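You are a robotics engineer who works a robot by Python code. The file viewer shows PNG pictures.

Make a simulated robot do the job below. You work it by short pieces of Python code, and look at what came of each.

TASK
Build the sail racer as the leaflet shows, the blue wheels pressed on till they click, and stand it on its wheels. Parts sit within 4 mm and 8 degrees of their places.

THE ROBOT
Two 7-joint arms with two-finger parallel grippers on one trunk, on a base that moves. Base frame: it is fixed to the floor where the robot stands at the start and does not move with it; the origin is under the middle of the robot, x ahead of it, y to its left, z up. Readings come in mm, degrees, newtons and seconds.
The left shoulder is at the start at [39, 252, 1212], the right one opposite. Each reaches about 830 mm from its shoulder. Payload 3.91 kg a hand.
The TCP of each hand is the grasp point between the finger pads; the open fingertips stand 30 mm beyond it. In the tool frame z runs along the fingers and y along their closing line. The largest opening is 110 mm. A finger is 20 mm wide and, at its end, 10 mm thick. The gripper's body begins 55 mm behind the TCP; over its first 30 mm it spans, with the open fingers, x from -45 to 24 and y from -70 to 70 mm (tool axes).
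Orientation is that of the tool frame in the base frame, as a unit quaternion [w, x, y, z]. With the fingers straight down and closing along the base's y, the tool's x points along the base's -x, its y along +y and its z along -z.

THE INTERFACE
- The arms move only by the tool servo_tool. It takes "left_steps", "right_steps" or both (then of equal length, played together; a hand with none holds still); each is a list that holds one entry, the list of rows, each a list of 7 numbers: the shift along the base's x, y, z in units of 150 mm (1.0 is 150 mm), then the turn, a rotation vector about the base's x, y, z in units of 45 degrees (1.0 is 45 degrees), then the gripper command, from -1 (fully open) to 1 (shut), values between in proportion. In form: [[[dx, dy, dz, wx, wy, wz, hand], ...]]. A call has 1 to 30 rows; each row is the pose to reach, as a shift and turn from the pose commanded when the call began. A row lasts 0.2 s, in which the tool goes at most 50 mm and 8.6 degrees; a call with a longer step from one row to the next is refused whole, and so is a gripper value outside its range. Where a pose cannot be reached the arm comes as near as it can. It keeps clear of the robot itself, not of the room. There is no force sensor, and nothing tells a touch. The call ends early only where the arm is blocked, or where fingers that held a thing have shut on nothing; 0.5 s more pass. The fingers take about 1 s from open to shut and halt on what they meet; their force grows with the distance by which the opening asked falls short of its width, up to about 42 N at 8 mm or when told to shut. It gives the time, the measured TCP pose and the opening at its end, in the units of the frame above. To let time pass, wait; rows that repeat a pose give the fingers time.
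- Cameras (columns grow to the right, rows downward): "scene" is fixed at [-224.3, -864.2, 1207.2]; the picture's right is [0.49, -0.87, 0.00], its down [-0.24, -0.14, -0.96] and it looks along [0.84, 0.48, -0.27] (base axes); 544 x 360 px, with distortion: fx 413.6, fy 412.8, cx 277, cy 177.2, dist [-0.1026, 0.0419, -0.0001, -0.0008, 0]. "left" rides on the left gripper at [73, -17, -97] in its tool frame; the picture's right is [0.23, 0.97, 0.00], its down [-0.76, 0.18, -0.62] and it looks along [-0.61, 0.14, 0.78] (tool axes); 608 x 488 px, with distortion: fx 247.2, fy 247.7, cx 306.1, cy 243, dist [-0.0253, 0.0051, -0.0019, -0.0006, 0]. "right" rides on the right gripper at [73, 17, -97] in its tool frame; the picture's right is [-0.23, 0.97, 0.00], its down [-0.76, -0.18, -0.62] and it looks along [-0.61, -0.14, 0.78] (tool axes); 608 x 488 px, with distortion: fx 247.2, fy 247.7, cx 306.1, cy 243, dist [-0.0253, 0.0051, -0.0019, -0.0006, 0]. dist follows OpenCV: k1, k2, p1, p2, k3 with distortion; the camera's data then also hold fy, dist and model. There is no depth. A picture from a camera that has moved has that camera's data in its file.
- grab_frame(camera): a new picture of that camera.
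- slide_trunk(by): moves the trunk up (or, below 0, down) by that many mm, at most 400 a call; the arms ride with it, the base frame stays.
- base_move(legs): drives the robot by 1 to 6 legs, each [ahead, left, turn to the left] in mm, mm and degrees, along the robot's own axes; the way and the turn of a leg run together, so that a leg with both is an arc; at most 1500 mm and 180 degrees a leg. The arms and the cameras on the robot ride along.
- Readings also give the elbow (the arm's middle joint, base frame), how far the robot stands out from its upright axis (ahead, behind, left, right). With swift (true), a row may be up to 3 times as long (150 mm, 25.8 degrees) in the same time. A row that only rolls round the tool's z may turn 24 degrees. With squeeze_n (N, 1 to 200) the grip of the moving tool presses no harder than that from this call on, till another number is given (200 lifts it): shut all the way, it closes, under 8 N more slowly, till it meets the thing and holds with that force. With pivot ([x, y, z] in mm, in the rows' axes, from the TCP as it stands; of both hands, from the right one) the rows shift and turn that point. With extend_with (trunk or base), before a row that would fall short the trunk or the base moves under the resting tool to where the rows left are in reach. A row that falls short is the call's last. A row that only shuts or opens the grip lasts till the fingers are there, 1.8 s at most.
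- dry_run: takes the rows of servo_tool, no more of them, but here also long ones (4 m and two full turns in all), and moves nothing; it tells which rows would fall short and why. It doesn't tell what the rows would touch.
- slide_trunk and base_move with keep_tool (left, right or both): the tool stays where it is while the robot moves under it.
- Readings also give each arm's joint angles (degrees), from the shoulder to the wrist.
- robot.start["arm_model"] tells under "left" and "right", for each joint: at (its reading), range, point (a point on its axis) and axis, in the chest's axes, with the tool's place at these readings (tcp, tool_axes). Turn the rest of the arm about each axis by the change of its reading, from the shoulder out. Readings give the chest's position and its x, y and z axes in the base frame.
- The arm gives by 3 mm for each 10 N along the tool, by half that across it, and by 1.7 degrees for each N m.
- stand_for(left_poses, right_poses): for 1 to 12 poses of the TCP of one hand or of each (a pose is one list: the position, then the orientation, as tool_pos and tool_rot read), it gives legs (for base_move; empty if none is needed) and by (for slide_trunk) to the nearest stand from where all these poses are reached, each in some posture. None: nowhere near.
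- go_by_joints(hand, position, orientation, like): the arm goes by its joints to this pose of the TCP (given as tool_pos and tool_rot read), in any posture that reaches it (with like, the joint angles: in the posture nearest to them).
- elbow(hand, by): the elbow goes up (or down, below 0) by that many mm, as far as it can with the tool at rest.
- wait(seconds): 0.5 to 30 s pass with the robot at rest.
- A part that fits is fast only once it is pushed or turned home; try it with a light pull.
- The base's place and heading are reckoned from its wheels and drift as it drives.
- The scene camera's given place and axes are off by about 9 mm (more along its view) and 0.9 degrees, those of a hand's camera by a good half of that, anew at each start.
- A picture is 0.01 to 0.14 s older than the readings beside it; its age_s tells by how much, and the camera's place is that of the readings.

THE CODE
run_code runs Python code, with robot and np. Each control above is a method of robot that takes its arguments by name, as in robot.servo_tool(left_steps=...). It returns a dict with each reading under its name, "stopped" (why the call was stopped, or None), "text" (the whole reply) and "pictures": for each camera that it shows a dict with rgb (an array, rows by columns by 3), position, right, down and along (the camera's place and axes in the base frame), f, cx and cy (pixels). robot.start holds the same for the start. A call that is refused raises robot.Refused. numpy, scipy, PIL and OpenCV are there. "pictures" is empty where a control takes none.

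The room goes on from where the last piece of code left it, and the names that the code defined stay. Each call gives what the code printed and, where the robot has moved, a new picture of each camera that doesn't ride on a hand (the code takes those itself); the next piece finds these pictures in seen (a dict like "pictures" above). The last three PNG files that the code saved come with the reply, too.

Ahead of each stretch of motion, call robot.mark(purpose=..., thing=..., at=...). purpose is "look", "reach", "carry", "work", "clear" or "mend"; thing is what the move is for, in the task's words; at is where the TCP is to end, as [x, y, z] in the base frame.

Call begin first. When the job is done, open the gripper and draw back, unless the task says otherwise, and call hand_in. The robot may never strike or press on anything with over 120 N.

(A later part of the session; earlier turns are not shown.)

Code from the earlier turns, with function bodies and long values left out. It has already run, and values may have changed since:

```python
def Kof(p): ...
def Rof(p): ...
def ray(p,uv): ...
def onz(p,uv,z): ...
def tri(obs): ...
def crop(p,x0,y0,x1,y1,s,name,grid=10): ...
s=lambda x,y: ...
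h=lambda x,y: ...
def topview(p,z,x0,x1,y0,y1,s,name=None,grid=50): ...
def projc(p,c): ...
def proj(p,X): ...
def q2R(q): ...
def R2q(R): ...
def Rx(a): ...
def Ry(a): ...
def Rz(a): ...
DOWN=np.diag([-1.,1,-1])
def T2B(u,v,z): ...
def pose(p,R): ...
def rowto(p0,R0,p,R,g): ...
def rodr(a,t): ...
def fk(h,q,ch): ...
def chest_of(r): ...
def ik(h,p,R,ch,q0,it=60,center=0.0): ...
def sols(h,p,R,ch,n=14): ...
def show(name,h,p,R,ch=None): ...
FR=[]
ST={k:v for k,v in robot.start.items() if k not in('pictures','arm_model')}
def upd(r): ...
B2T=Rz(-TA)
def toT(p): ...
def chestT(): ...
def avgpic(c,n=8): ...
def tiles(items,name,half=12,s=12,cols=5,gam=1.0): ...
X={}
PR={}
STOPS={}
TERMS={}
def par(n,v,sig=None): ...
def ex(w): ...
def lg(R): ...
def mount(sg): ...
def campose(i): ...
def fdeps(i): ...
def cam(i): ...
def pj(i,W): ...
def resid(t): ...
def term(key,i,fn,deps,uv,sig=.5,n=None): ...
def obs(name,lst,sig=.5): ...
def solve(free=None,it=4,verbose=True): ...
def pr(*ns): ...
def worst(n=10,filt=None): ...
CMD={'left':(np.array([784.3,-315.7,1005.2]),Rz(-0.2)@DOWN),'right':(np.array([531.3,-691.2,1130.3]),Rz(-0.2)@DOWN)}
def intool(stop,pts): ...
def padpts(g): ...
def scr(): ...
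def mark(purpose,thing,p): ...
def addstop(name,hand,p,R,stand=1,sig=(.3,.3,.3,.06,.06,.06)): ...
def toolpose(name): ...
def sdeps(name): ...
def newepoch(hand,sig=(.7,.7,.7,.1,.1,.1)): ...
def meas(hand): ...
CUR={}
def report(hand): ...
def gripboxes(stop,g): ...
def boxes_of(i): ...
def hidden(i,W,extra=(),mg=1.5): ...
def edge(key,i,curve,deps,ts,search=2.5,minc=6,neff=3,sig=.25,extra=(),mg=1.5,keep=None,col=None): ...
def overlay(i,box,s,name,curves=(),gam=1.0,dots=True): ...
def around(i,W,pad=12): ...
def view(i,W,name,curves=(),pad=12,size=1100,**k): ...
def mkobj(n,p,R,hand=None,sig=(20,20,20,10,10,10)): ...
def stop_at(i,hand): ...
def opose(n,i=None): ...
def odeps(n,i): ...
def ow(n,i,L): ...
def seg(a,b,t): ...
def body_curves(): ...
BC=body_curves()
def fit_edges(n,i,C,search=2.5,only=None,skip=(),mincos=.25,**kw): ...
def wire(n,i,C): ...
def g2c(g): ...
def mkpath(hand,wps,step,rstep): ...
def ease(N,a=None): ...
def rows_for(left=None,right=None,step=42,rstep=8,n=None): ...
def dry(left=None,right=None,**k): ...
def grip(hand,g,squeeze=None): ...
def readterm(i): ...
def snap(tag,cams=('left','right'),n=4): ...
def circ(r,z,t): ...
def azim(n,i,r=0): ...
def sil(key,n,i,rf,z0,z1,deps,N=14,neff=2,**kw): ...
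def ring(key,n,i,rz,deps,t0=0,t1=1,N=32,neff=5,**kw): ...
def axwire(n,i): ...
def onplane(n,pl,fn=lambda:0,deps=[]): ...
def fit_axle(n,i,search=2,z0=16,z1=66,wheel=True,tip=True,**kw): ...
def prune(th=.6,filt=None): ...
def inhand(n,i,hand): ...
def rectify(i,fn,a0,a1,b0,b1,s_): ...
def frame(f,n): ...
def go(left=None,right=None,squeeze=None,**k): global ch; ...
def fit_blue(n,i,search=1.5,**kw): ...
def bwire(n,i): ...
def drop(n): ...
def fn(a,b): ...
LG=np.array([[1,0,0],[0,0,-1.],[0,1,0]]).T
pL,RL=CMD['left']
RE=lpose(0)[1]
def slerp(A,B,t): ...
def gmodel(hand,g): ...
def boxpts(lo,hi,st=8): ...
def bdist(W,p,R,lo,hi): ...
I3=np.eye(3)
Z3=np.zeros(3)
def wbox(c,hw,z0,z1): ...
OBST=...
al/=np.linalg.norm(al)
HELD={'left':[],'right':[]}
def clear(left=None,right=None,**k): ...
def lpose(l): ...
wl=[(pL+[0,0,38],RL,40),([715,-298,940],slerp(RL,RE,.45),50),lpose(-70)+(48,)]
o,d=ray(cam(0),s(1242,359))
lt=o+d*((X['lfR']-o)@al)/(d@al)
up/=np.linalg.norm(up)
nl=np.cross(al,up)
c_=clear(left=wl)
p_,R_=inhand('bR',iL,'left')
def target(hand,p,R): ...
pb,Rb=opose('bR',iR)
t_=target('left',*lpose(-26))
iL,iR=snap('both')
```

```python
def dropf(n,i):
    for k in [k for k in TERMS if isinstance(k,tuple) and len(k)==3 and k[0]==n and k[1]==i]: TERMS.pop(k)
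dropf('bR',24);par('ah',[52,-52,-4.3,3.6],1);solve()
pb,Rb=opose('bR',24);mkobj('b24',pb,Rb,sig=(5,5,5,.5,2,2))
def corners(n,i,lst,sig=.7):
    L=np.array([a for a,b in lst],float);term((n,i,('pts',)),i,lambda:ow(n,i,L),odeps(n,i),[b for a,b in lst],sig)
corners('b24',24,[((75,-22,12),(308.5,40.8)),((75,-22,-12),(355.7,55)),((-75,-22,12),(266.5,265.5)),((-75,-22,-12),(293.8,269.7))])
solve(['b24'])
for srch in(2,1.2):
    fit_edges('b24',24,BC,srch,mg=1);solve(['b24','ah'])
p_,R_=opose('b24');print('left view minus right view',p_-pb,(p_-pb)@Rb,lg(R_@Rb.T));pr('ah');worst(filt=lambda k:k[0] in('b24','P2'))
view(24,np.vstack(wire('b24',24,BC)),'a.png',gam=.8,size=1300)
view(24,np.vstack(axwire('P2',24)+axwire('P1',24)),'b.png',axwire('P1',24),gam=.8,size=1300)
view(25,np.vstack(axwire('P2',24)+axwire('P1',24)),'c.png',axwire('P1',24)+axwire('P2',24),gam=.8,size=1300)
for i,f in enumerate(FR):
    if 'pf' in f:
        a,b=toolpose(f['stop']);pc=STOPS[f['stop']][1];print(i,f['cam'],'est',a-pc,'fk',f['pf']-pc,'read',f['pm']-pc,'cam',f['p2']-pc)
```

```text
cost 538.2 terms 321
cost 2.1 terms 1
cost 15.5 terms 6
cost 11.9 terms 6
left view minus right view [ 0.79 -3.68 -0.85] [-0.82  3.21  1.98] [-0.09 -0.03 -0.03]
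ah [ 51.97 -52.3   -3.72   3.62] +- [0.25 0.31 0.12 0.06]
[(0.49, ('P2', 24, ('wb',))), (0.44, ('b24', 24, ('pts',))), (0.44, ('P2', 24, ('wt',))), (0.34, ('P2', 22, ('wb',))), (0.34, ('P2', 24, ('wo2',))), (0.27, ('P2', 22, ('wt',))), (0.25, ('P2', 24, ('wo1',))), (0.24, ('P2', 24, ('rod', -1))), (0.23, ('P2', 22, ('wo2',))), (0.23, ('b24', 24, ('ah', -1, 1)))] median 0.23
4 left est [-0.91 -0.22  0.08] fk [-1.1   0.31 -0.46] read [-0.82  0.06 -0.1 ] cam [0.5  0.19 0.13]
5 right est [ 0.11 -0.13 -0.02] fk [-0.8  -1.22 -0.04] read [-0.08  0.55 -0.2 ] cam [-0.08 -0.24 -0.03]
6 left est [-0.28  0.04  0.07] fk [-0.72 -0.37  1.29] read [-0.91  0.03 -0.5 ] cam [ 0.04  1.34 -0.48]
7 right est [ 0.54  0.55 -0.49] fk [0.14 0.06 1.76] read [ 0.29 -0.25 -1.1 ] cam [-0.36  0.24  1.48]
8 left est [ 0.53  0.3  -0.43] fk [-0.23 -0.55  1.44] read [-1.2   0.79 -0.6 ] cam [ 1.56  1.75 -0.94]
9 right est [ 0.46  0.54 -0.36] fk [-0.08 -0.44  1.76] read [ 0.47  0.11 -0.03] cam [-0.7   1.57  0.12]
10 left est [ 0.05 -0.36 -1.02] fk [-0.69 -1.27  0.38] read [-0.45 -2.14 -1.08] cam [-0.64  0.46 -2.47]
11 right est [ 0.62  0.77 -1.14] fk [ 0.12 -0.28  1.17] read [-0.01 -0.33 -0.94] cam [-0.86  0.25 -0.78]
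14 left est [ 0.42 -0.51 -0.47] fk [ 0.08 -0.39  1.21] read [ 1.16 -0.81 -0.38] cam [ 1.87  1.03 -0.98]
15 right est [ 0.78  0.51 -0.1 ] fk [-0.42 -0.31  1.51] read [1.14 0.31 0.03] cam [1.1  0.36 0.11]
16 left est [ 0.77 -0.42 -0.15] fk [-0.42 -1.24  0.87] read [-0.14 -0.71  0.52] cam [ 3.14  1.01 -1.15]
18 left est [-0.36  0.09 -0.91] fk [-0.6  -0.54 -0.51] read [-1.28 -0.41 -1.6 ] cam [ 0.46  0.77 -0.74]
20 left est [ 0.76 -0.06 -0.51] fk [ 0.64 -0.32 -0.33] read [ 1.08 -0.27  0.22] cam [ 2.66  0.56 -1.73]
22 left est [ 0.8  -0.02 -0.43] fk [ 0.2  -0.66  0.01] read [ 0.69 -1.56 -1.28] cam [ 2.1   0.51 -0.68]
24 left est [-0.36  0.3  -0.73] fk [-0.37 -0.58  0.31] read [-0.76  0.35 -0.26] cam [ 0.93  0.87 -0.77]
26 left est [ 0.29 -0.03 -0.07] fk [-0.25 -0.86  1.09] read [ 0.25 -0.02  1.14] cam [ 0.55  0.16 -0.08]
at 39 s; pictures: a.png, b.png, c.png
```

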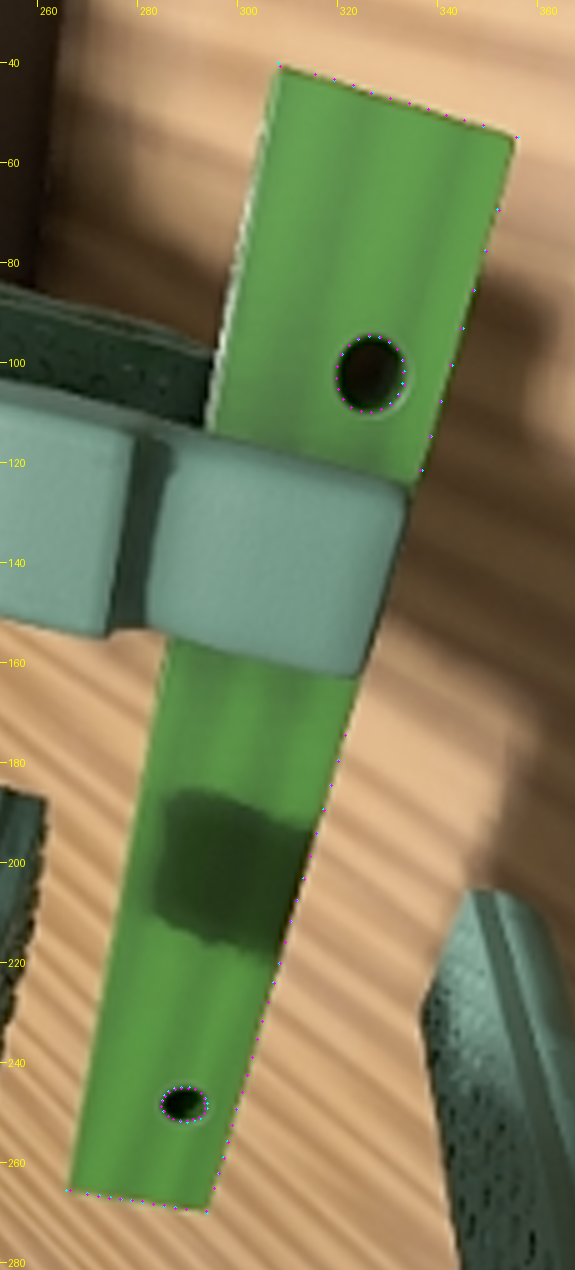

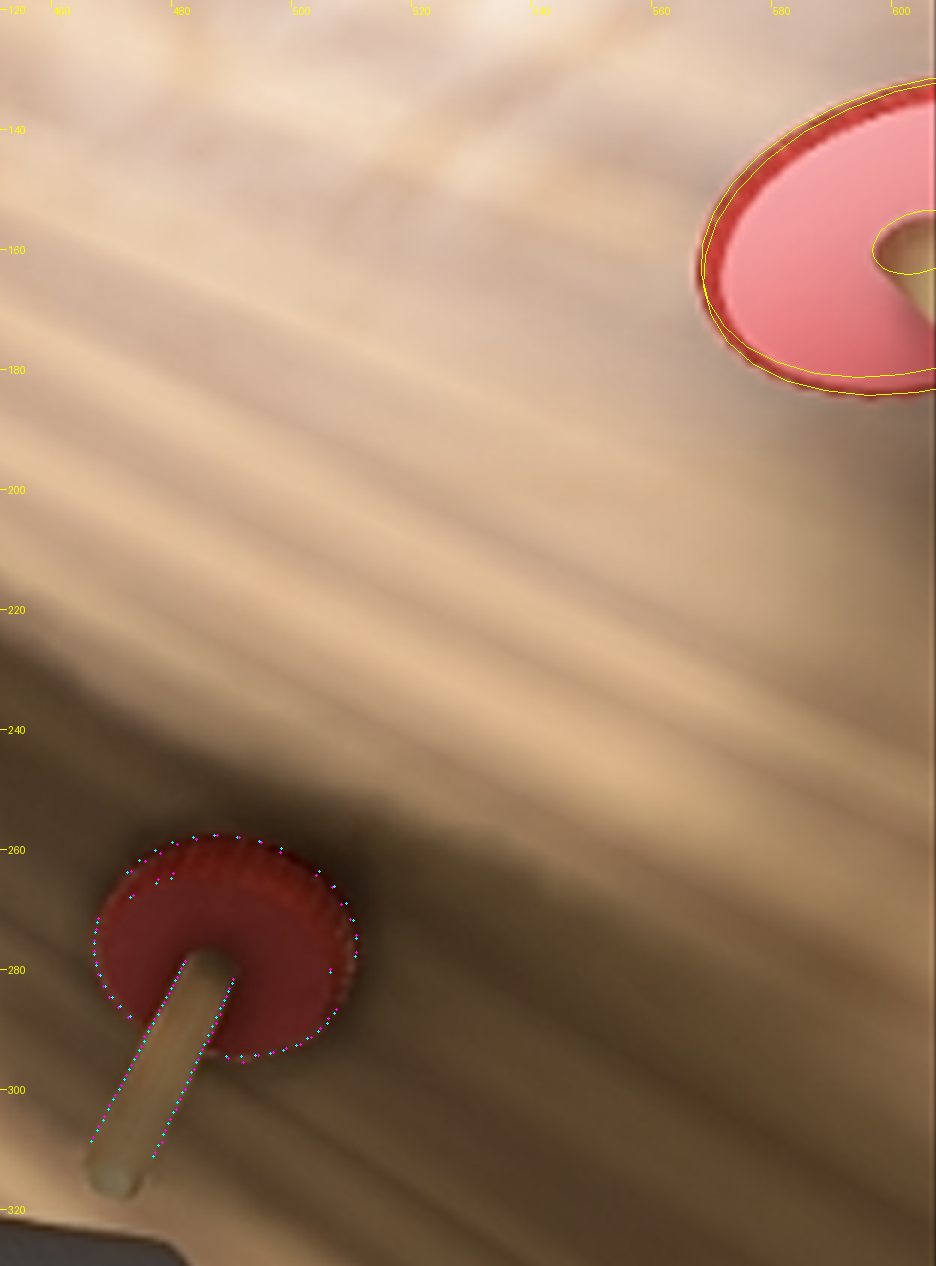

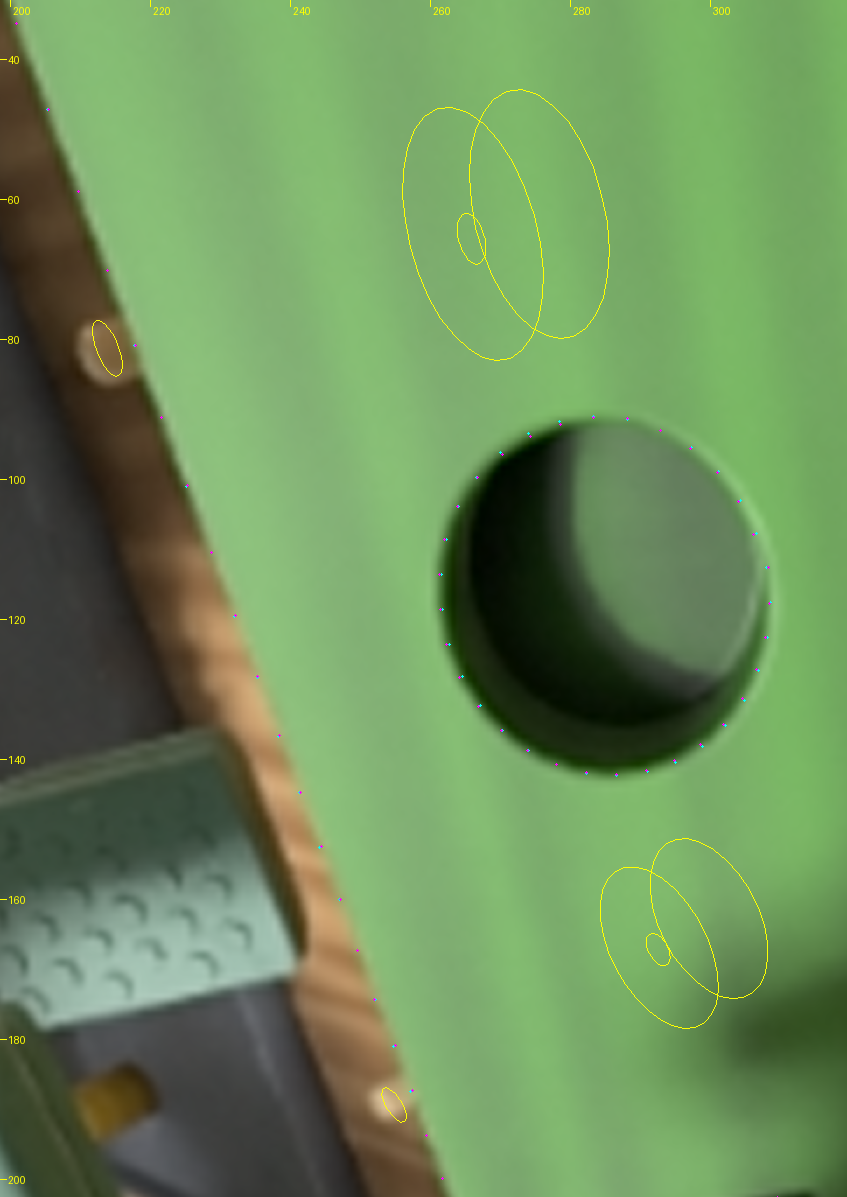

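```python
PR['pad'][1][1]=3.
def tie():
    a,b=opose('bR',24);c,d=opose('b24');return np.r_[(a-c)/.02,lg(b@d.T)/.02]
term('tie24',None,tie,odeps('bR',24)+['b24'],None,1.)
PR['ah']=(np.array([52,-52,-4,3.6]),np.array([.2,.2,.2,.5]))
solve(it=6)
fit_axle('P1',24,1.5);fit_axle('P2',26,2.5,z1=55,tip=False);solve()
worst();pr('pad','screw','bR','ah','P1','P2','m_left','m_right','ztab','ztray','ad','bw')
for i,f in enumerate(FR):
    if 'pf' in f:
        a,b=toolpose(f['stop']);pc=STOPS[f['stop']][1];print(i,f['cam'],'est',a-pc,'fk',f['pf']-pc,'read',f['pm']-pc,'cam',f['p2']-pc)
```

```text
cost 568.4 terms 328
cost 597.1 terms 334
[(1.18, ('P2', 26, ('wt',))), (0.86, ('lfR', 4)), (0.67, ('lfR', 14)), (0.6, ('P1', 22, ('wb',))), (0.59, ('A1', 10, ('wb',))), (0.53, ('b24', 24, ('pts',))), (0.52, ('A2', 18, ('wb',))), (0.51, ('A2', 6, ('rod', 1))), (0.51, ('A2', 4, ('wo2',))), (0.49, ('head', 0))] median 0.18
pad [ 9.67 29.19  0.43] +- [0.07 0.44 0.11]
screw [ 22.71 -63.97  45.77  25.12] +- [0.37 0.44 0.31 0.18]
bR [32.41 -0.08 19.78 -0.29  0.25  0.19] +- [0.21 0.09 0.4  0.23 0.12 0.07]
ah [ 52.04 -52.06  -3.78   3.6 ] +- [0.1  0.15 0.1  0.05]
P1 [ 628.66 -289.71  778.73   -0.     -0.     -0.  ] +- [0.25 0.27 0.46 0.02 0.02 0.02]
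P2 [ 732.67 -290.11  778.74   -0.     -0.      0.  ] +- [0.27 0.26 0.46 0.02 0.02 0.02]
m_left [ 3.8   1.67 -2.24 -0.43  0.09 -0.09] +- [0.2  0.15 0.39 0.05 0.05 0.04]
m_right [ 6.09 -3.41 -8.36 -0.09  0.36 -0.46] +- [0.22 0.15 0.39 0.06 0.05 0.05]
ztab [778.74] +- [0.46]
ztray [782.54] +- [0.48]
ad [14.72 12.38  2.97 71.11] +- [0.05 0.34 0.02 0.21]
bw [15.16 13.71 12.54  6.01  3.11 11.13] +- [0.05 0.04 0.25 0.05 0.05 0.28]
4 left est [-0.81 -0.17  0.12] fk [-1.1   0.31 -0.46] read [-0.82  0.06 -0.1 ] cam [0.5  0.19 0.13]
5 right est [ 0.07 -0.05 -0.04] fk [-0.8  -1.22 -0.04] read [-0.08  0.55 -0.2 ] cam [-0.08 -0.24 -0.03]
6 left est [-0.19  0.11  0.1 ] fk [-0.72 -0.37  1.29] read [-0.91  0.03 -0.5 ] cam [ 0.04  1.34 -0.48]
7 right est [ 0.52  0.38 -0.53] fk [0.14 0.06 1.76] read [ 0.29 -0.25 -1.1 ] cam [-0.36  0.24  1.48]
8 left est [ 0.57  0.39 -0.41] fk [-0.23 -0.55  1.44] read [-1.2   0.79 -0.6 ] cam [ 1.56  1.75 -0.94]
9 right est [ 0.35  0.31 -0.41] fk [-0.08 -0.44  1.76] read [ 0.47  0.11 -0.03] cam [-0.7   1.57  0.12]
10 left est [ 0.1  -0.31 -1.06] fk [-0.69 -1.27  0.38] read [-0.45 -2.14 -1.08] cam [-0.64  0.46 -2.47]
11 right est [ 0.47  0.5  -1.17] fk [ 0.12 -0.28  1.17] read [-0.01 -0.33 -0.94] cam [-0.86  0.25 -0.78]
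14 left est [ 0.43 -0.42 -0.48] fk [ 0.08 -0.39  1.21] read [ 1.16 -0.81 -0.38] cam [ 1.87  1.03 -0.98]
15 right est [ 0.73 -0.24 -0.11] fk [-0.42 -0.31  1.51] read [1.14 0.31 0.03] cam [1.1  0.36 0.11]
16 left est [ 0.84 -0.11 -0.23] fk [-0.42 -1.24  0.87] read [-0.14 -0.71  0.52] cam [ 3.14  1.01 -1.15]
18 left est [-0.27  0.17 -0.95] fk [-0.6  -0.54 -0.51] read [-1.28 -0.41 -1.6 ] cam [ 0.46  0.77 -0.74]
20 left est [ 0.72  0.27 -0.5 ] fk [ 0.64 -0.32 -0.33] read [ 1.08 -0.27  0.22] cam [ 2.66  0.56 -1.73]
22 left est [ 0.63  0.25 -0.61] fk [ 0.2  -0.66  0.01] read [ 0.69 -1.56 -1.28] cam [ 2.1   0.51 -0.68]
24 left est [-0.51  0.31 -0.45] fk [-0.37 -0.58  0.31] read [-0.76  0.35 -0.26] cam [ 0.93  0.87 -0.77]
26 left est [0.58 0.11 0.08] fk [-0.25 -0.86  1.09] read [ 0.25 -0.02  1.14] cam [ 0.55  0.16 -0.08]
at 39 s; pictures: none, as the robot has not moved
```

```python
prune()
mark('clear','green body',CMD['right'][0]-40*CMD['right'][1][:,2])
grip('right',62)
pR,RR=CMD['right'];go(right=[(pR-40*RR[:,2],RR)])
HELD['left']=[(np.array([-71,-12,6.5]),np.array([79.5,12,50.5]))]
yaw=np.degrees(np.arctan2(*(X['P2'][:2]-X['P1'][:2])[::-1]));print(yaw)
pL,RL=CMD['left'];RE=Rz(yaw)@DOWN
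wl=[([691,-376,912],slerp(RL,RE,.45)),([684.9,-336,910],RE)]
c_=clear(left=wl)
if dry(left=wl) and min(v[0] for v in c_.values())>8:
    mark('carry','green body',[684.9,-294,842])
    go(left=wl);iL,iR=snap('hover0',n=6)
```

```text
pruned [('P2', 26, ('wt',))]
right cmd [ 658.   -444.57  904.57] read-cmd [0.55 1.8  0.33] [-0.24  0.01 -0.17] fk-cmd [0.06 0.54 0.86] [-0.2   0.13 -0.08] gap 62.0 q [88.2, 56.0, -77.6, 113.9, -77.6, 51.2, 45.2] trunk 97.0
right cmd [ 658.   -472.85  932.85] read-cmd [-0.34 -0.8  -0.65] [-0.24  0.01 -0.17] fk-cmd [ 0.85 -0.22  0.84] [-0.17 -0.08 -0.13] gap 62.0 q [89.7, 60.5, -74.7, 114.9, -72.6, 54.8, 42.3] trunk 97.0
-0.22052064194562
clearances {('left', 'hand'): (17.7, 1), ('left', 'P1'): (32.2, 8), ('left', 'P2'): (32.1, 8)}
rows 9 every row is in reach
left cmd [ 684.9 -336.   910. ] read-cmd [ 0.77 -0.59 -0.8 ] [0.11 0.02 0.03] fk-cmd [ 1.01  1.44 -0.28] [ 0.13 -0.05  0.12] gap 23.3 q [96.9, 6.9, -77.0, 89.0, 71.4, -100.0, 78.5] trunk 97.0
hover0#28 {'left': 28, 'right': 29}
at 42 s; pictures: scene, left.png, right.png
```

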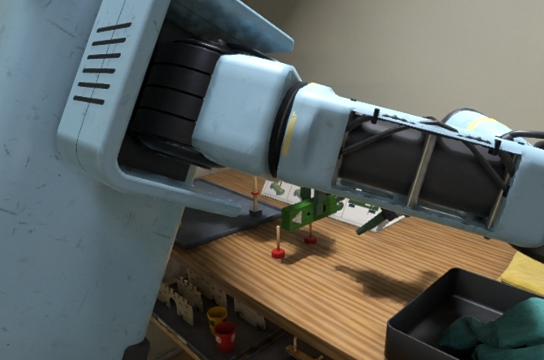

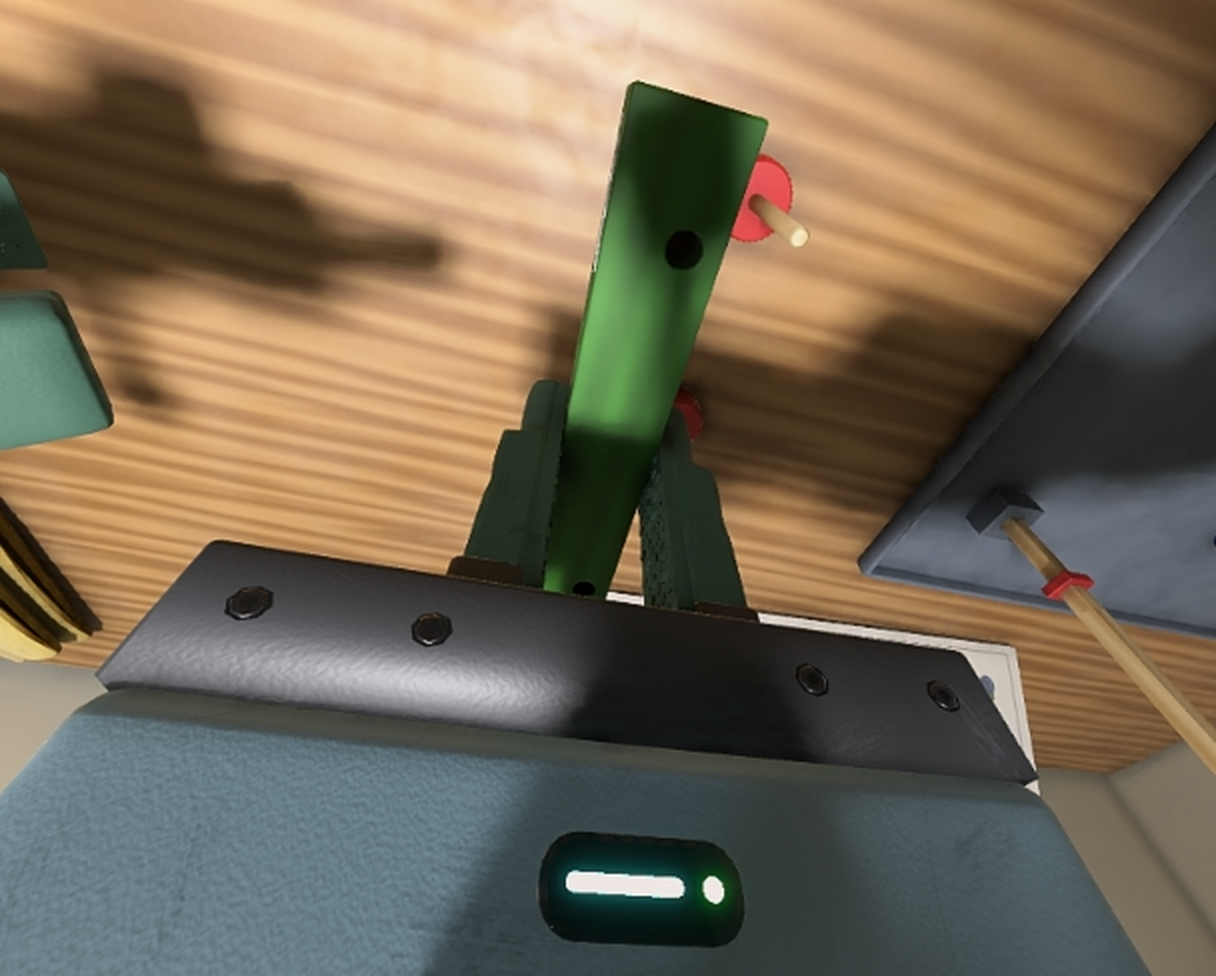

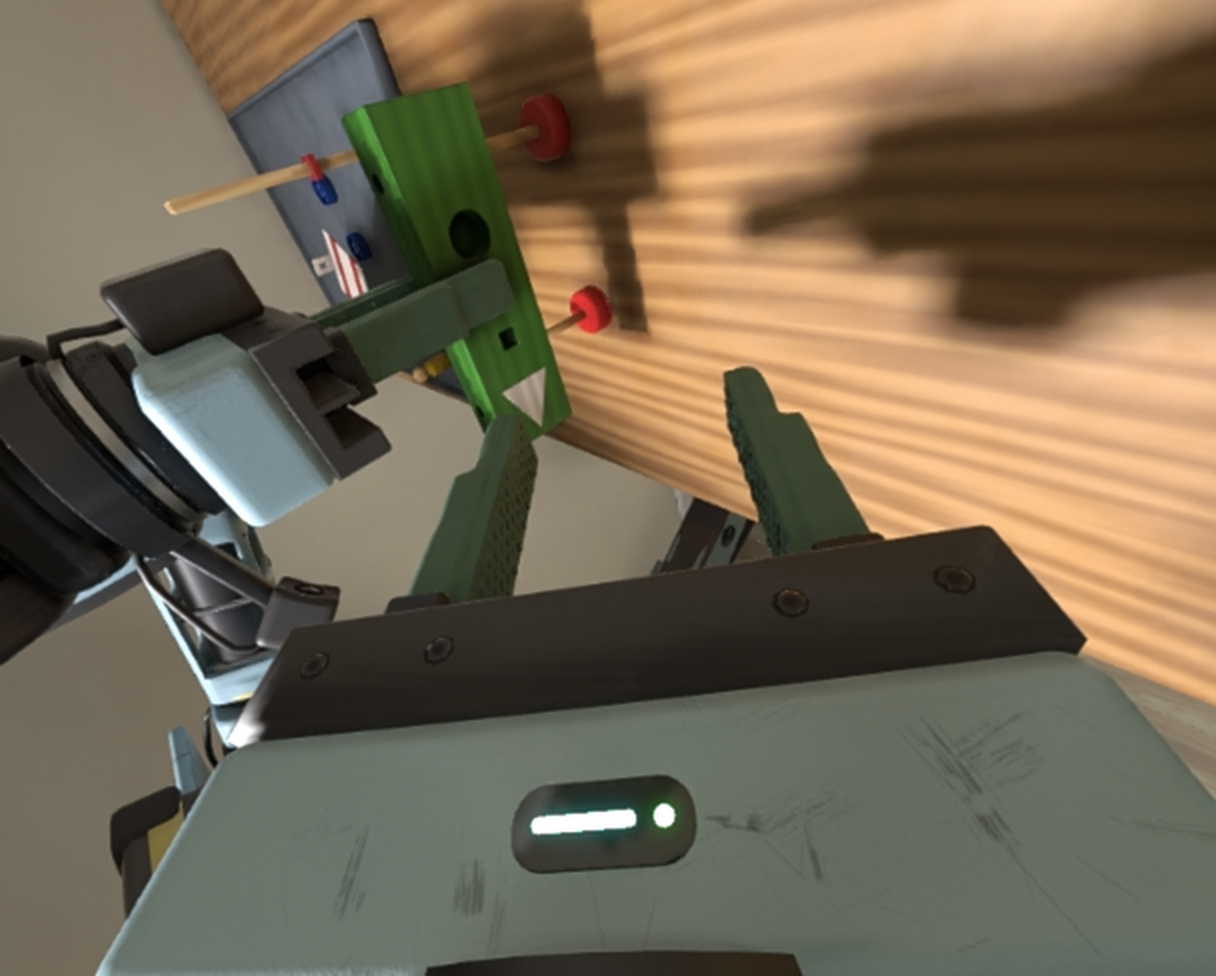

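```python
def bodybox(n,i):
    p,R=opose(n,i);return (p,R,-X['cd']/2,X['cd']/2)
mkobj('bL',[4.2,0,28.5],LG.T,hand='left',sig=(2,.2,2,.15,2,.15))
par('md',[4,9,4,100,2.6],[.2,1,1,3,.5])  # half width, collar half width, collar height, length above the collar, half width of the top
def mast_curves():
    C={};M=lambda:X['md'];E=np.eye(3)
    for s1 in(-1,1):
        for s2 in(-1,1):
            C[('up',s1,s2)]=(lambda t,s1=s1,s2=s2:seg([s1*M()[0],s2*M()[0],3],[s1*M()[0],s2*M()[0],95],t),['md'],[E[0]*s1,E[1]*s2],np.linspace(0,1,24),2)
            C[('lo',s1,s2)]=(lambda t,s1=s1,s2=s2:seg([s1*M()[0],s2*M()[0],-47],[s1*M()[0],s2*M()[0],-20],t),['md'],[E[0]*s1,E[1]*s2],np.linspace(0,1,10),1)
    for k in range(4):
        Rk=Rz(90*k)
        C[('ct',k)]=(lambda t,Rk=Rk:seg([M()[1],-M()[1],0],[M()[1],M()[1],0],t)@Rk.T,['md'],[Rk[:,0],E[2]],np.linspace(.15,.85,8),1)
        C[('cb',k)]=(lambda t,Rk=Rk:seg([M()[1],-M()[1],-M()[2]],[M()[1],M()[1],-M()[2]],t)@Rk.T,['md'],[Rk[:,0],-E[2]],np.linspace(.15,.85,8),1)
        C[('top',k)]=(lambda t,Rk=Rk:seg([M()[4],-M()[4],M()[3]],[M()[4],M()[4],M()[3]],t)@Rk.T,['md'],[-Rk[:,0]],np.linspace(.3,.7,4),1)
    return C
MC=mast_curves()
def fit_mast(n,i,search=1.5,skip=(),extra=(),**kw):
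    p,R=opose(n,i);c=(campose(i)[0]-p)@R
    inner=[(a,s1,s2) for a in('up','lo') for s1 in(-1,1) for s2 in(-1,1) if c[0]*s1>4 and c[1]*s2>4]
    fit_edges(n,i,{k:v for k,v in MC.items() if k[0] in('up','lo','top')},search,skip=tuple(inner)+tuple(skip),extra=extra,**kw)
    fit_edges(n,i,{k:v for k,v in MC.items() if k[0] in('ct','cb')},search,skip=skip,extra=list(extra)+[(p,R,np.array([-3.5,-3.5,2]),np.array([3.5,3.5,100]))],**kw)
mkobj('M0',[747.2,-75.3,849],np.eye(3),sig=(5,5,5,1.5,1.5,5))
obs('lfL',[(28,h(1015,647))])
for srch in(3,2,1.2):
    fit_edges('bL',28,BC,srch,mg=1);fit_edges('bL',29,BC,srch,mg=2,skip=('ah',))
    fit_axle('P1',28,min(srch,2),extra=[bodybox('bL',28)],z0=25)
    for n in('P1','P2'): fit_axle(n,29,min(srch,1.5),extra=[bodybox('bL',29)])
    for i in(1,4,8,28,25): fit_mast('M0',i,min(srch,2))
    solve()
prune();solve()
worst();pr('bL','ah','P1','P2','M0','md','pad','s28','s29')
def holes_err(i,n='bL'):
    Hs=ow(n,i,[[52,22,-4],[-52,22,-4]]);T=np.array([X[k][:3]+[0,0,X['ad'][3]] for k in('P1','P2')])
    print('hole minus axle tip\n',Hs-T,'tilt',lg(opose(n,i)[1]@LG@DOWN));return Hs-T
holes_err(28)
view(28,np.vstack(wire('bL',28,BC)+axwire('P1',28)),'a.png',gam=.7,size=1400)
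view(29,np.vstack(wire('bL',29,BC)+axwire('P1',29)+axwire('P2',29)),'b.png',gam=.7,size=1300)
view(28,np.vstack(wire('M0',28,MC)),'c.png',gam=.7,size=1100)
```

```text
cost 1132.3 terms 405
cost 865.3 terms 407
cost 756.2 terms 405
pruned [('A1', 10, ('wb',)), ('bL', 29, ('dh',)), ('bL', 29, ('sq', 3)), ('M0', 28, ('up', -1, 1))]
cost 711.9 terms 401
[(0.86, ('lfR', 4)), (0.71, ('lfR', 14)), (0.59, ('P1', 28, ('rod', 1))), (0.56, ('P1', 22, ('wb',))), (0.56, ('P2', 24, ('wt',))), (0.55, ('A2', 18, ('wb',))), (0.54, ('bL', 29, ('e', 0, 1, 1))), (0.54, ('M0', 8, ('ct', 1))), (0.53, ('b24', 24, ('pts',))), (0.52, ('A2', 10, ('wb',)))] median 0.19
bL [ 4.77  0.02 26.43 -0.05  0.98 -0.28] +- [0.15 0.12 0.41 0.14 0.14 0.1 ]
ah [ 52.02 -52.08  -3.85   3.64] +- [0.08 0.15 0.08 0.04]
P1 [ 628.68 -289.52  778.96   -0.01   -0.     -0.  ] +- [0.2  0.21 0.38 0.02 0.02 0.02]
P2 [ 732.78 -289.78  778.99   -0.     -0.     -0.  ] +- [0.21 0.21 0.38 0.02 0.02 0.02]
M0 [747.8  -75.86 849.2    0.14   0.05  -0.27] +- [0.22 0.28 0.41 0.2  0.09 0.93]
md [  3.98   7.92   5.08 100.     2.6 ] +- [0.05 0.09 0.18 3.   0.5 ]
pad [ 9.7  29.23  0.54] +- [0.07 0.39 0.1 ]
s28 [-0.1   0.24  0.09  0.12 -0.05  0.13] +- [0.21 0.23 0.27 0.07 0.07 0.06]
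s29 [ 0.59 -0.22 -0.03 -0.18  0.1  -0.13] +- [0.29 0.31 0.31 0.07 0.07 0.07]
hole minus axle tip
 [[ -0.66 -42.13  11.93]
 [ -0.77 -41.56  10.22]] tilt [0.16 0.92 0.16]
at 42 s; pictures: a.png, b.png, c.png
```

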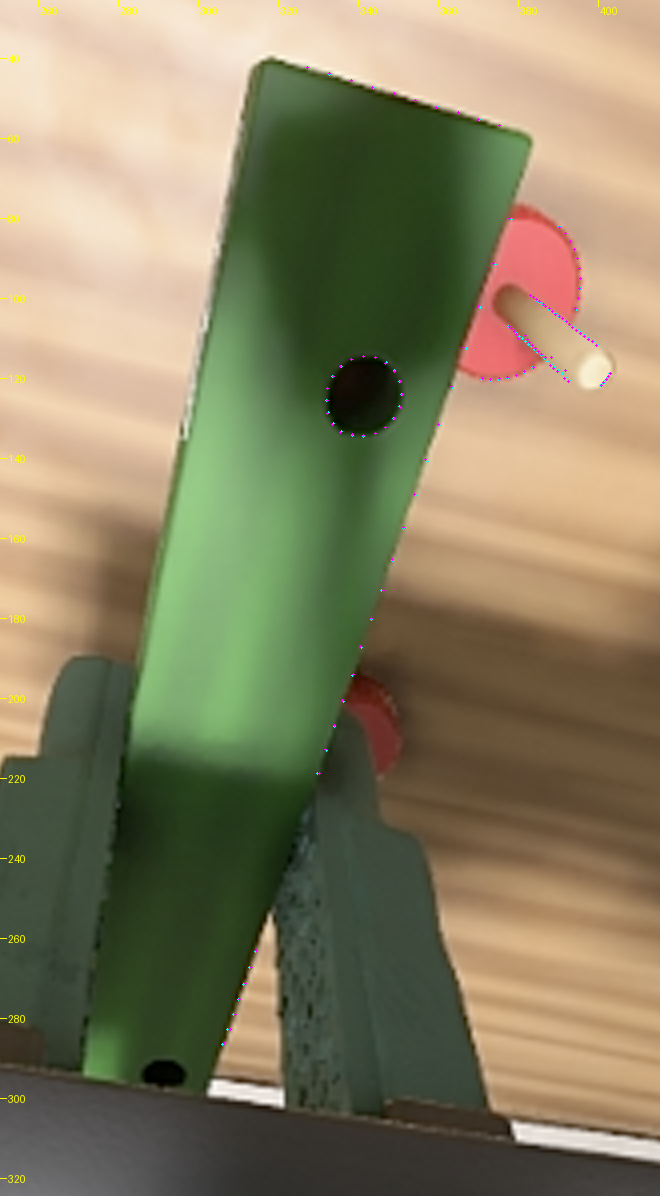

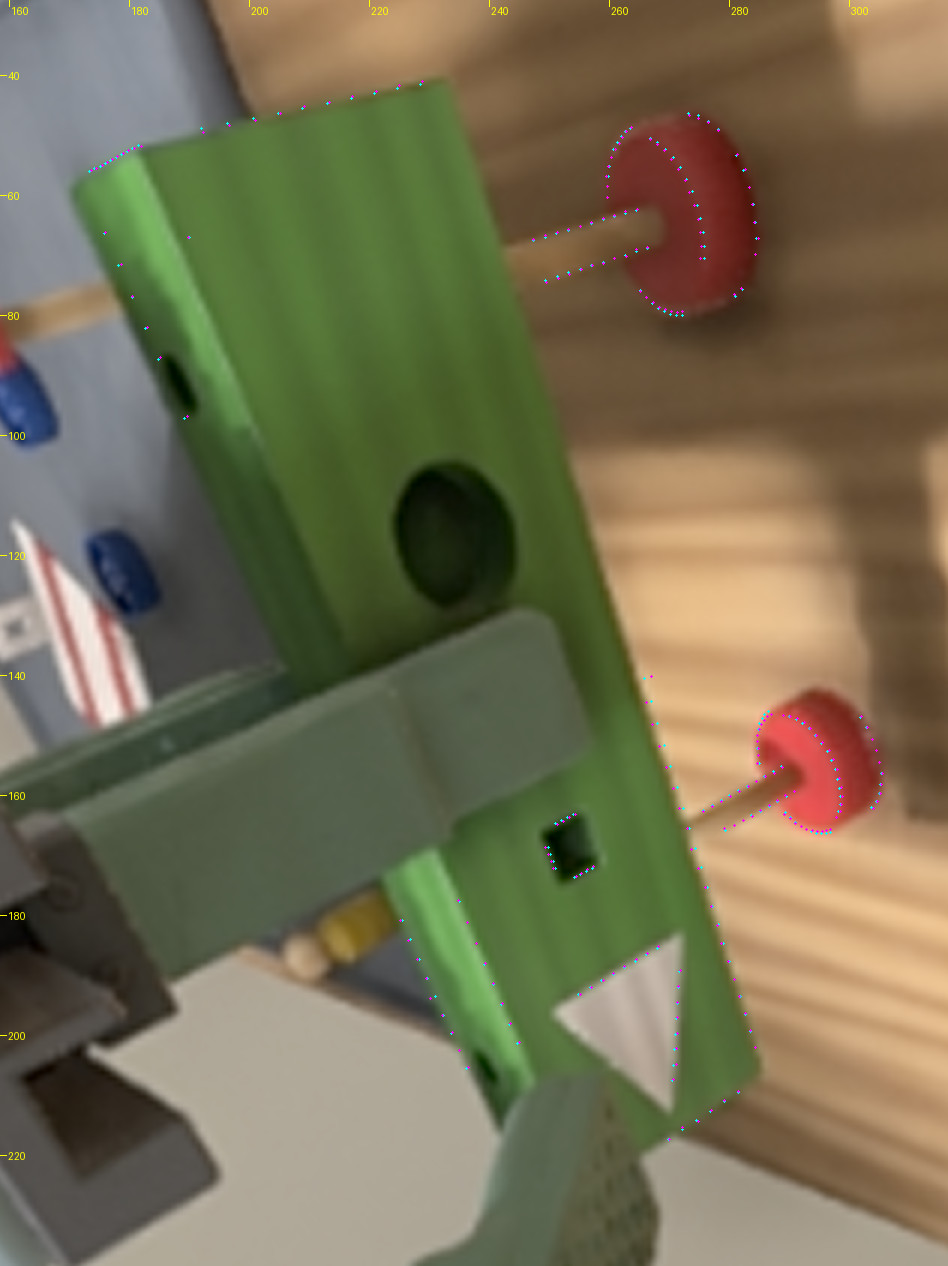

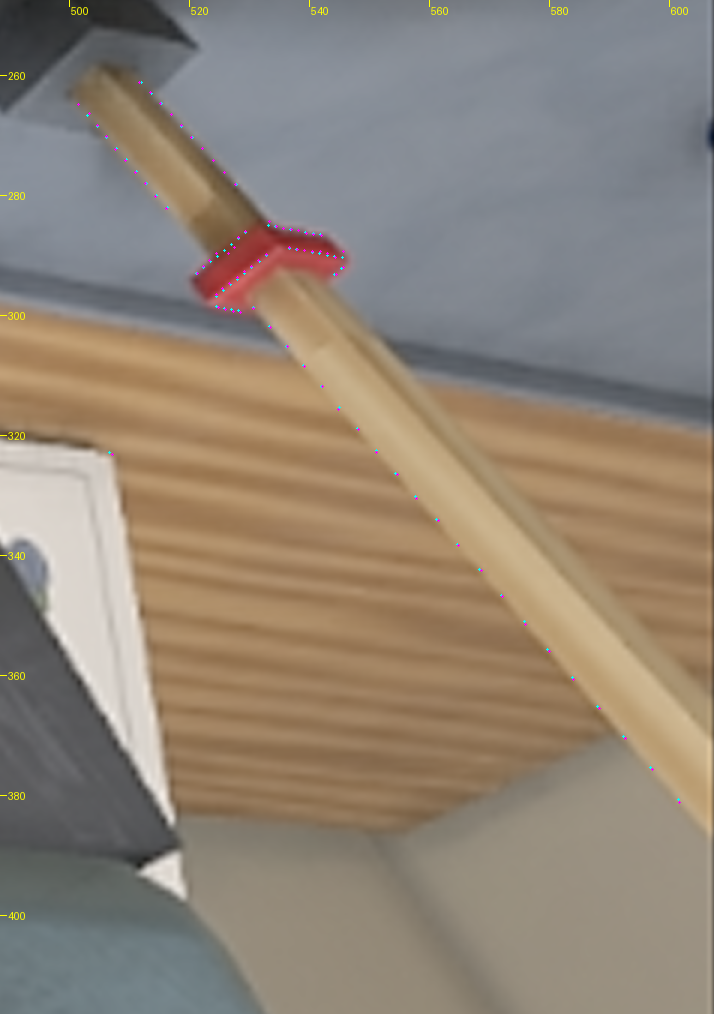

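```python
def gripboxes(stop,g):
    p,R=toolpose(stop);B=[]
    for sg in(-1,1):
        for (y0,y1,z0,z1) in((g/2,g/2+10.5,-5,30),(g/2,g/2+15,-56,6)):
            B.append((p,R,np.array([-10,min(sg*y0,sg*y1),z0]),np.array([10,max(sg*y0,sg*y1),z1])))
        B.append((p,R,np.array([-12,min(sg*g/2,sg*(g/2+16)),-60]),np.array([12,max(sg*g/2,sg*(g/2+16)),-40])))
    B.append((p,R,np.array([-24,-57,-105]),np.array([23,57,-56])));B.append((p,R,np.array([-45,-22,-115]),np.array([-24,22,-68])))
    return B
dropf('bL',29);dropf('bL',28)
corners('bL',29,[((-75,22,12),(233,40.5)),((-75,-22,12),(182,51.7)),((-75,-22,-12),(170,57.8)),((75,22,12),(285.7,206.7))],1.)
corners('bL',28,[((75,-22,-12),(383.5,58.5)),((52,-22,-4),(341.4,124.2)),((-52,-22,-4),(291.3,294))],.7)
solve(['bL'])
for srch in(2,1.2,1.2):
    fit_edges('bL',28,BC,srch,mg=.3);fit_edges('bL',29,BC,srch,mg=1.5,skip=('ah',))
    solve()
TERMS.pop(('bL',29,('pts',)));TERMS.pop(('P1',28,('rod',1)),None);solve()
worst(filt=lambda k:k[0]=='bL');pr('bL','s28','s29');holes_err(28)
view(28,np.vstack(wire('bL',28,BC)+axwire('P1',28)),'a.png',gam=.7,size=1400)
view(29,np.vstack(wire('bL',29,BC)+axwire('P1',29)+axwire('P2',29)),'b.png',gam=.7,size=1500)
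```

```text
cost 11.8 terms 2
cost 731.4 terms 407
cost 732.7 terms 407
cost 732.7 terms 407
cost 722.7 terms 405
[(0.78, ('bL', 28, ('pts',))), (0.73, ('bL', 29, ('sq', 3))), (0.42, ('bL', 29, ('e', 0, -1, 1))), (0.29, ('bL', 29, ('dh',))), (0.26, ('bL', 28, ('ah', -1, 0))), (0.21, ('bL', 28, ('e', 0, -1, -1))), (0.2, ('bL', 29, ('e', 0, 1, 1))), (0.2, ('bL', 29, ('e', 0, -1, -1))), (0.19, ('bL', 29, ('tr', 2))), (0.19, ('bL', 29, ('tr', 0)))] median 0.19
bL [ 4.52 -0.03 25.74 -0.12  0.05 -0.32] +- [0.14 0.1  0.35 0.13 0.12 0.07]
s28 [-0.2   0.18  0.2   0.12 -0.08  0.12] +- [0.21 0.23 0.25 0.06 0.07 0.06]
s29 [ 0.73 -0.26 -0.02 -0.2   0.14 -0.13] +- [0.29 0.31 0.3  0.07 0.07 0.07]
hole minus axle tip
 [[ -0.11 -42.27  12.04]
 [ -0.32 -41.63  12.08]] tilt [ 0.22 -0.04  0.2 ]
at 42 s; pictures: a.png, b.png
```

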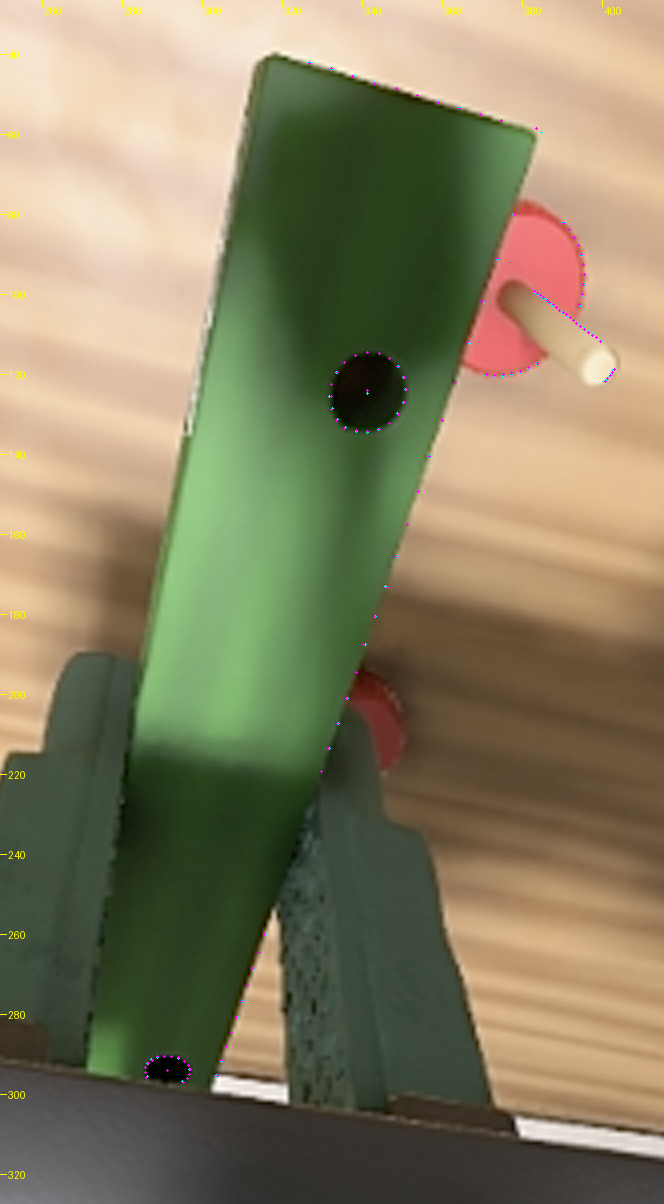

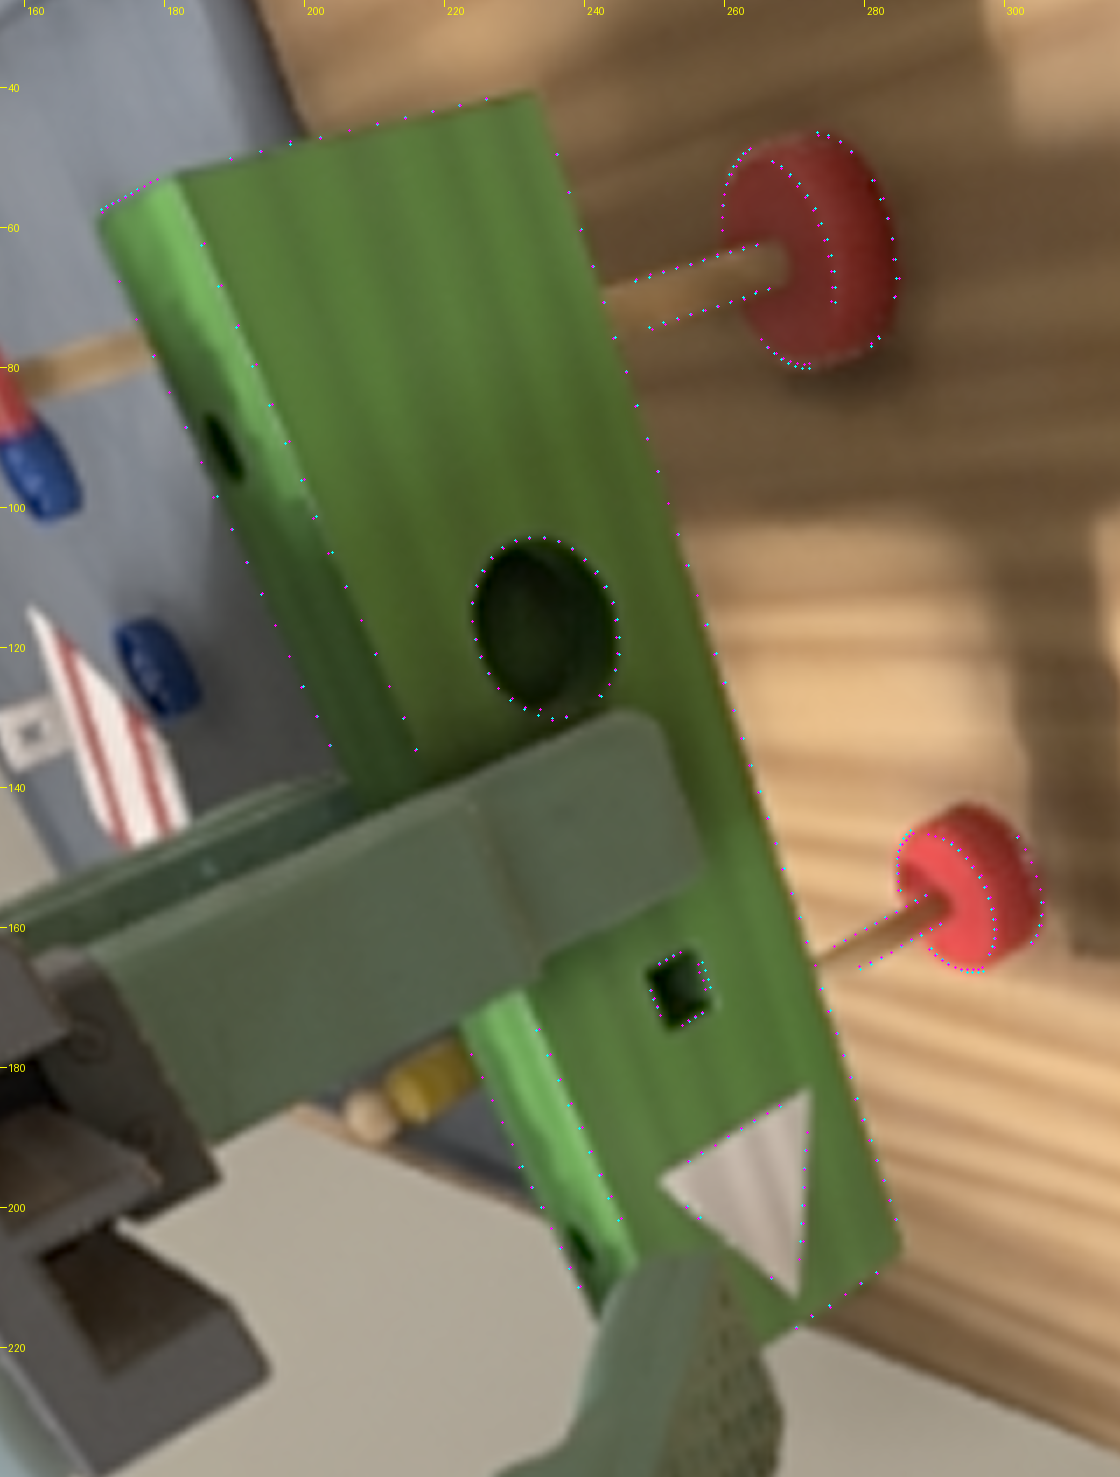

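```python
prune()
def place(hand,n,p,R):
    po,Ro=opose(n);Rt=R@Ro.T;return target(hand,np.array(p)-Rt@po,Rt)
def bodygoal(gap):
    a,b=X['P1'][:3],X['P2'][:3];f=(a-b);f[2]=0;f/=np.linalg.norm(f);l=np.array([0,0,-1.])
    return (a+b)/2+[0,0,X['ad'][3]+gap+22]+4*np.cross(f,l),np.array([f,l,np.cross(f,l)]).T
t_=place('left','bL',*bodygoal(3));print(t_[0]-CMD['left'][0],lg(t_[1]@CMD['left'][1].T))
mark('carry','green body',t_[0]-[0,0,61])
go(left=[(t_[0]+[0,-5,6],t_[1]),t_],step=20)
iL,iR=snap('hover1',n=6)
def fit_hover(iL,iR,mast=True):
    for srch in(2,1.2):
        fit_edges('bL',iL,BC,1.2,mg=.3);fit_edges('bL',iR,BC,srch,mg=1.5,skip=('ah','sq'))
        for n in('P1','P2'): fit_axle(n,iR,min(srch,1.5),extra=[bodybox('bL',iR)])
        if mast: fit_mast('M0',iL,srch)
        solve(verbose=False)
    prune();solve();pr('bL',CUR['left']);return holes_err(iL)
e=fit_hover(iL,iR)
view(iR,np.vstack(wire('bL',iR,BC)+axwire('P1',iR)+axwire('P2',iR)),'b.png',gam=.7,size=1300)
```

```text
pruned [('bL', 29, ('sq', 3))]
[ 0.22 42.1  -9.05] [-0.22  0.04 -0.35]
left cmd [ 685.12 -293.9   900.95] read-cmd [-0.49 -0.66  0.15] [-0.15  0.13 -0.18] fk-cmd [ 0.58  1.42 -0.37] [-0.1   0.23 -0.07] gap 23.3 q [95.0, 14.0, -76.2, 94.9, 71.4, -99.6, 76.5] trunk 97.0
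hover1#30 {'left': 30, 'right': 31}
pruned [('P1', 31, ('wt',)), ('P1', 31, ('wo2',)), ('M0', 30, ('ct', 2))]
cost 784.0 terms 440
bL [ 4.45 -0.02 25.82 -0.16 -0.03 -0.3 ] +- [0.13 0.1  0.34 0.13 0.1  0.06]
s30 [-0.2   0.26  0.05 -0.04  0.16 -0.07] +- [0.19 0.26 0.23 0.06 0.07 0.06]
hole minus axle tip
 [[-0.02  0.24  2.96]
 [-0.25 -0.16  2.63]] tilt [-0.12  0.16 -0.36]
at 43 s; pictures: scene, left.png, right.png, b.png
```

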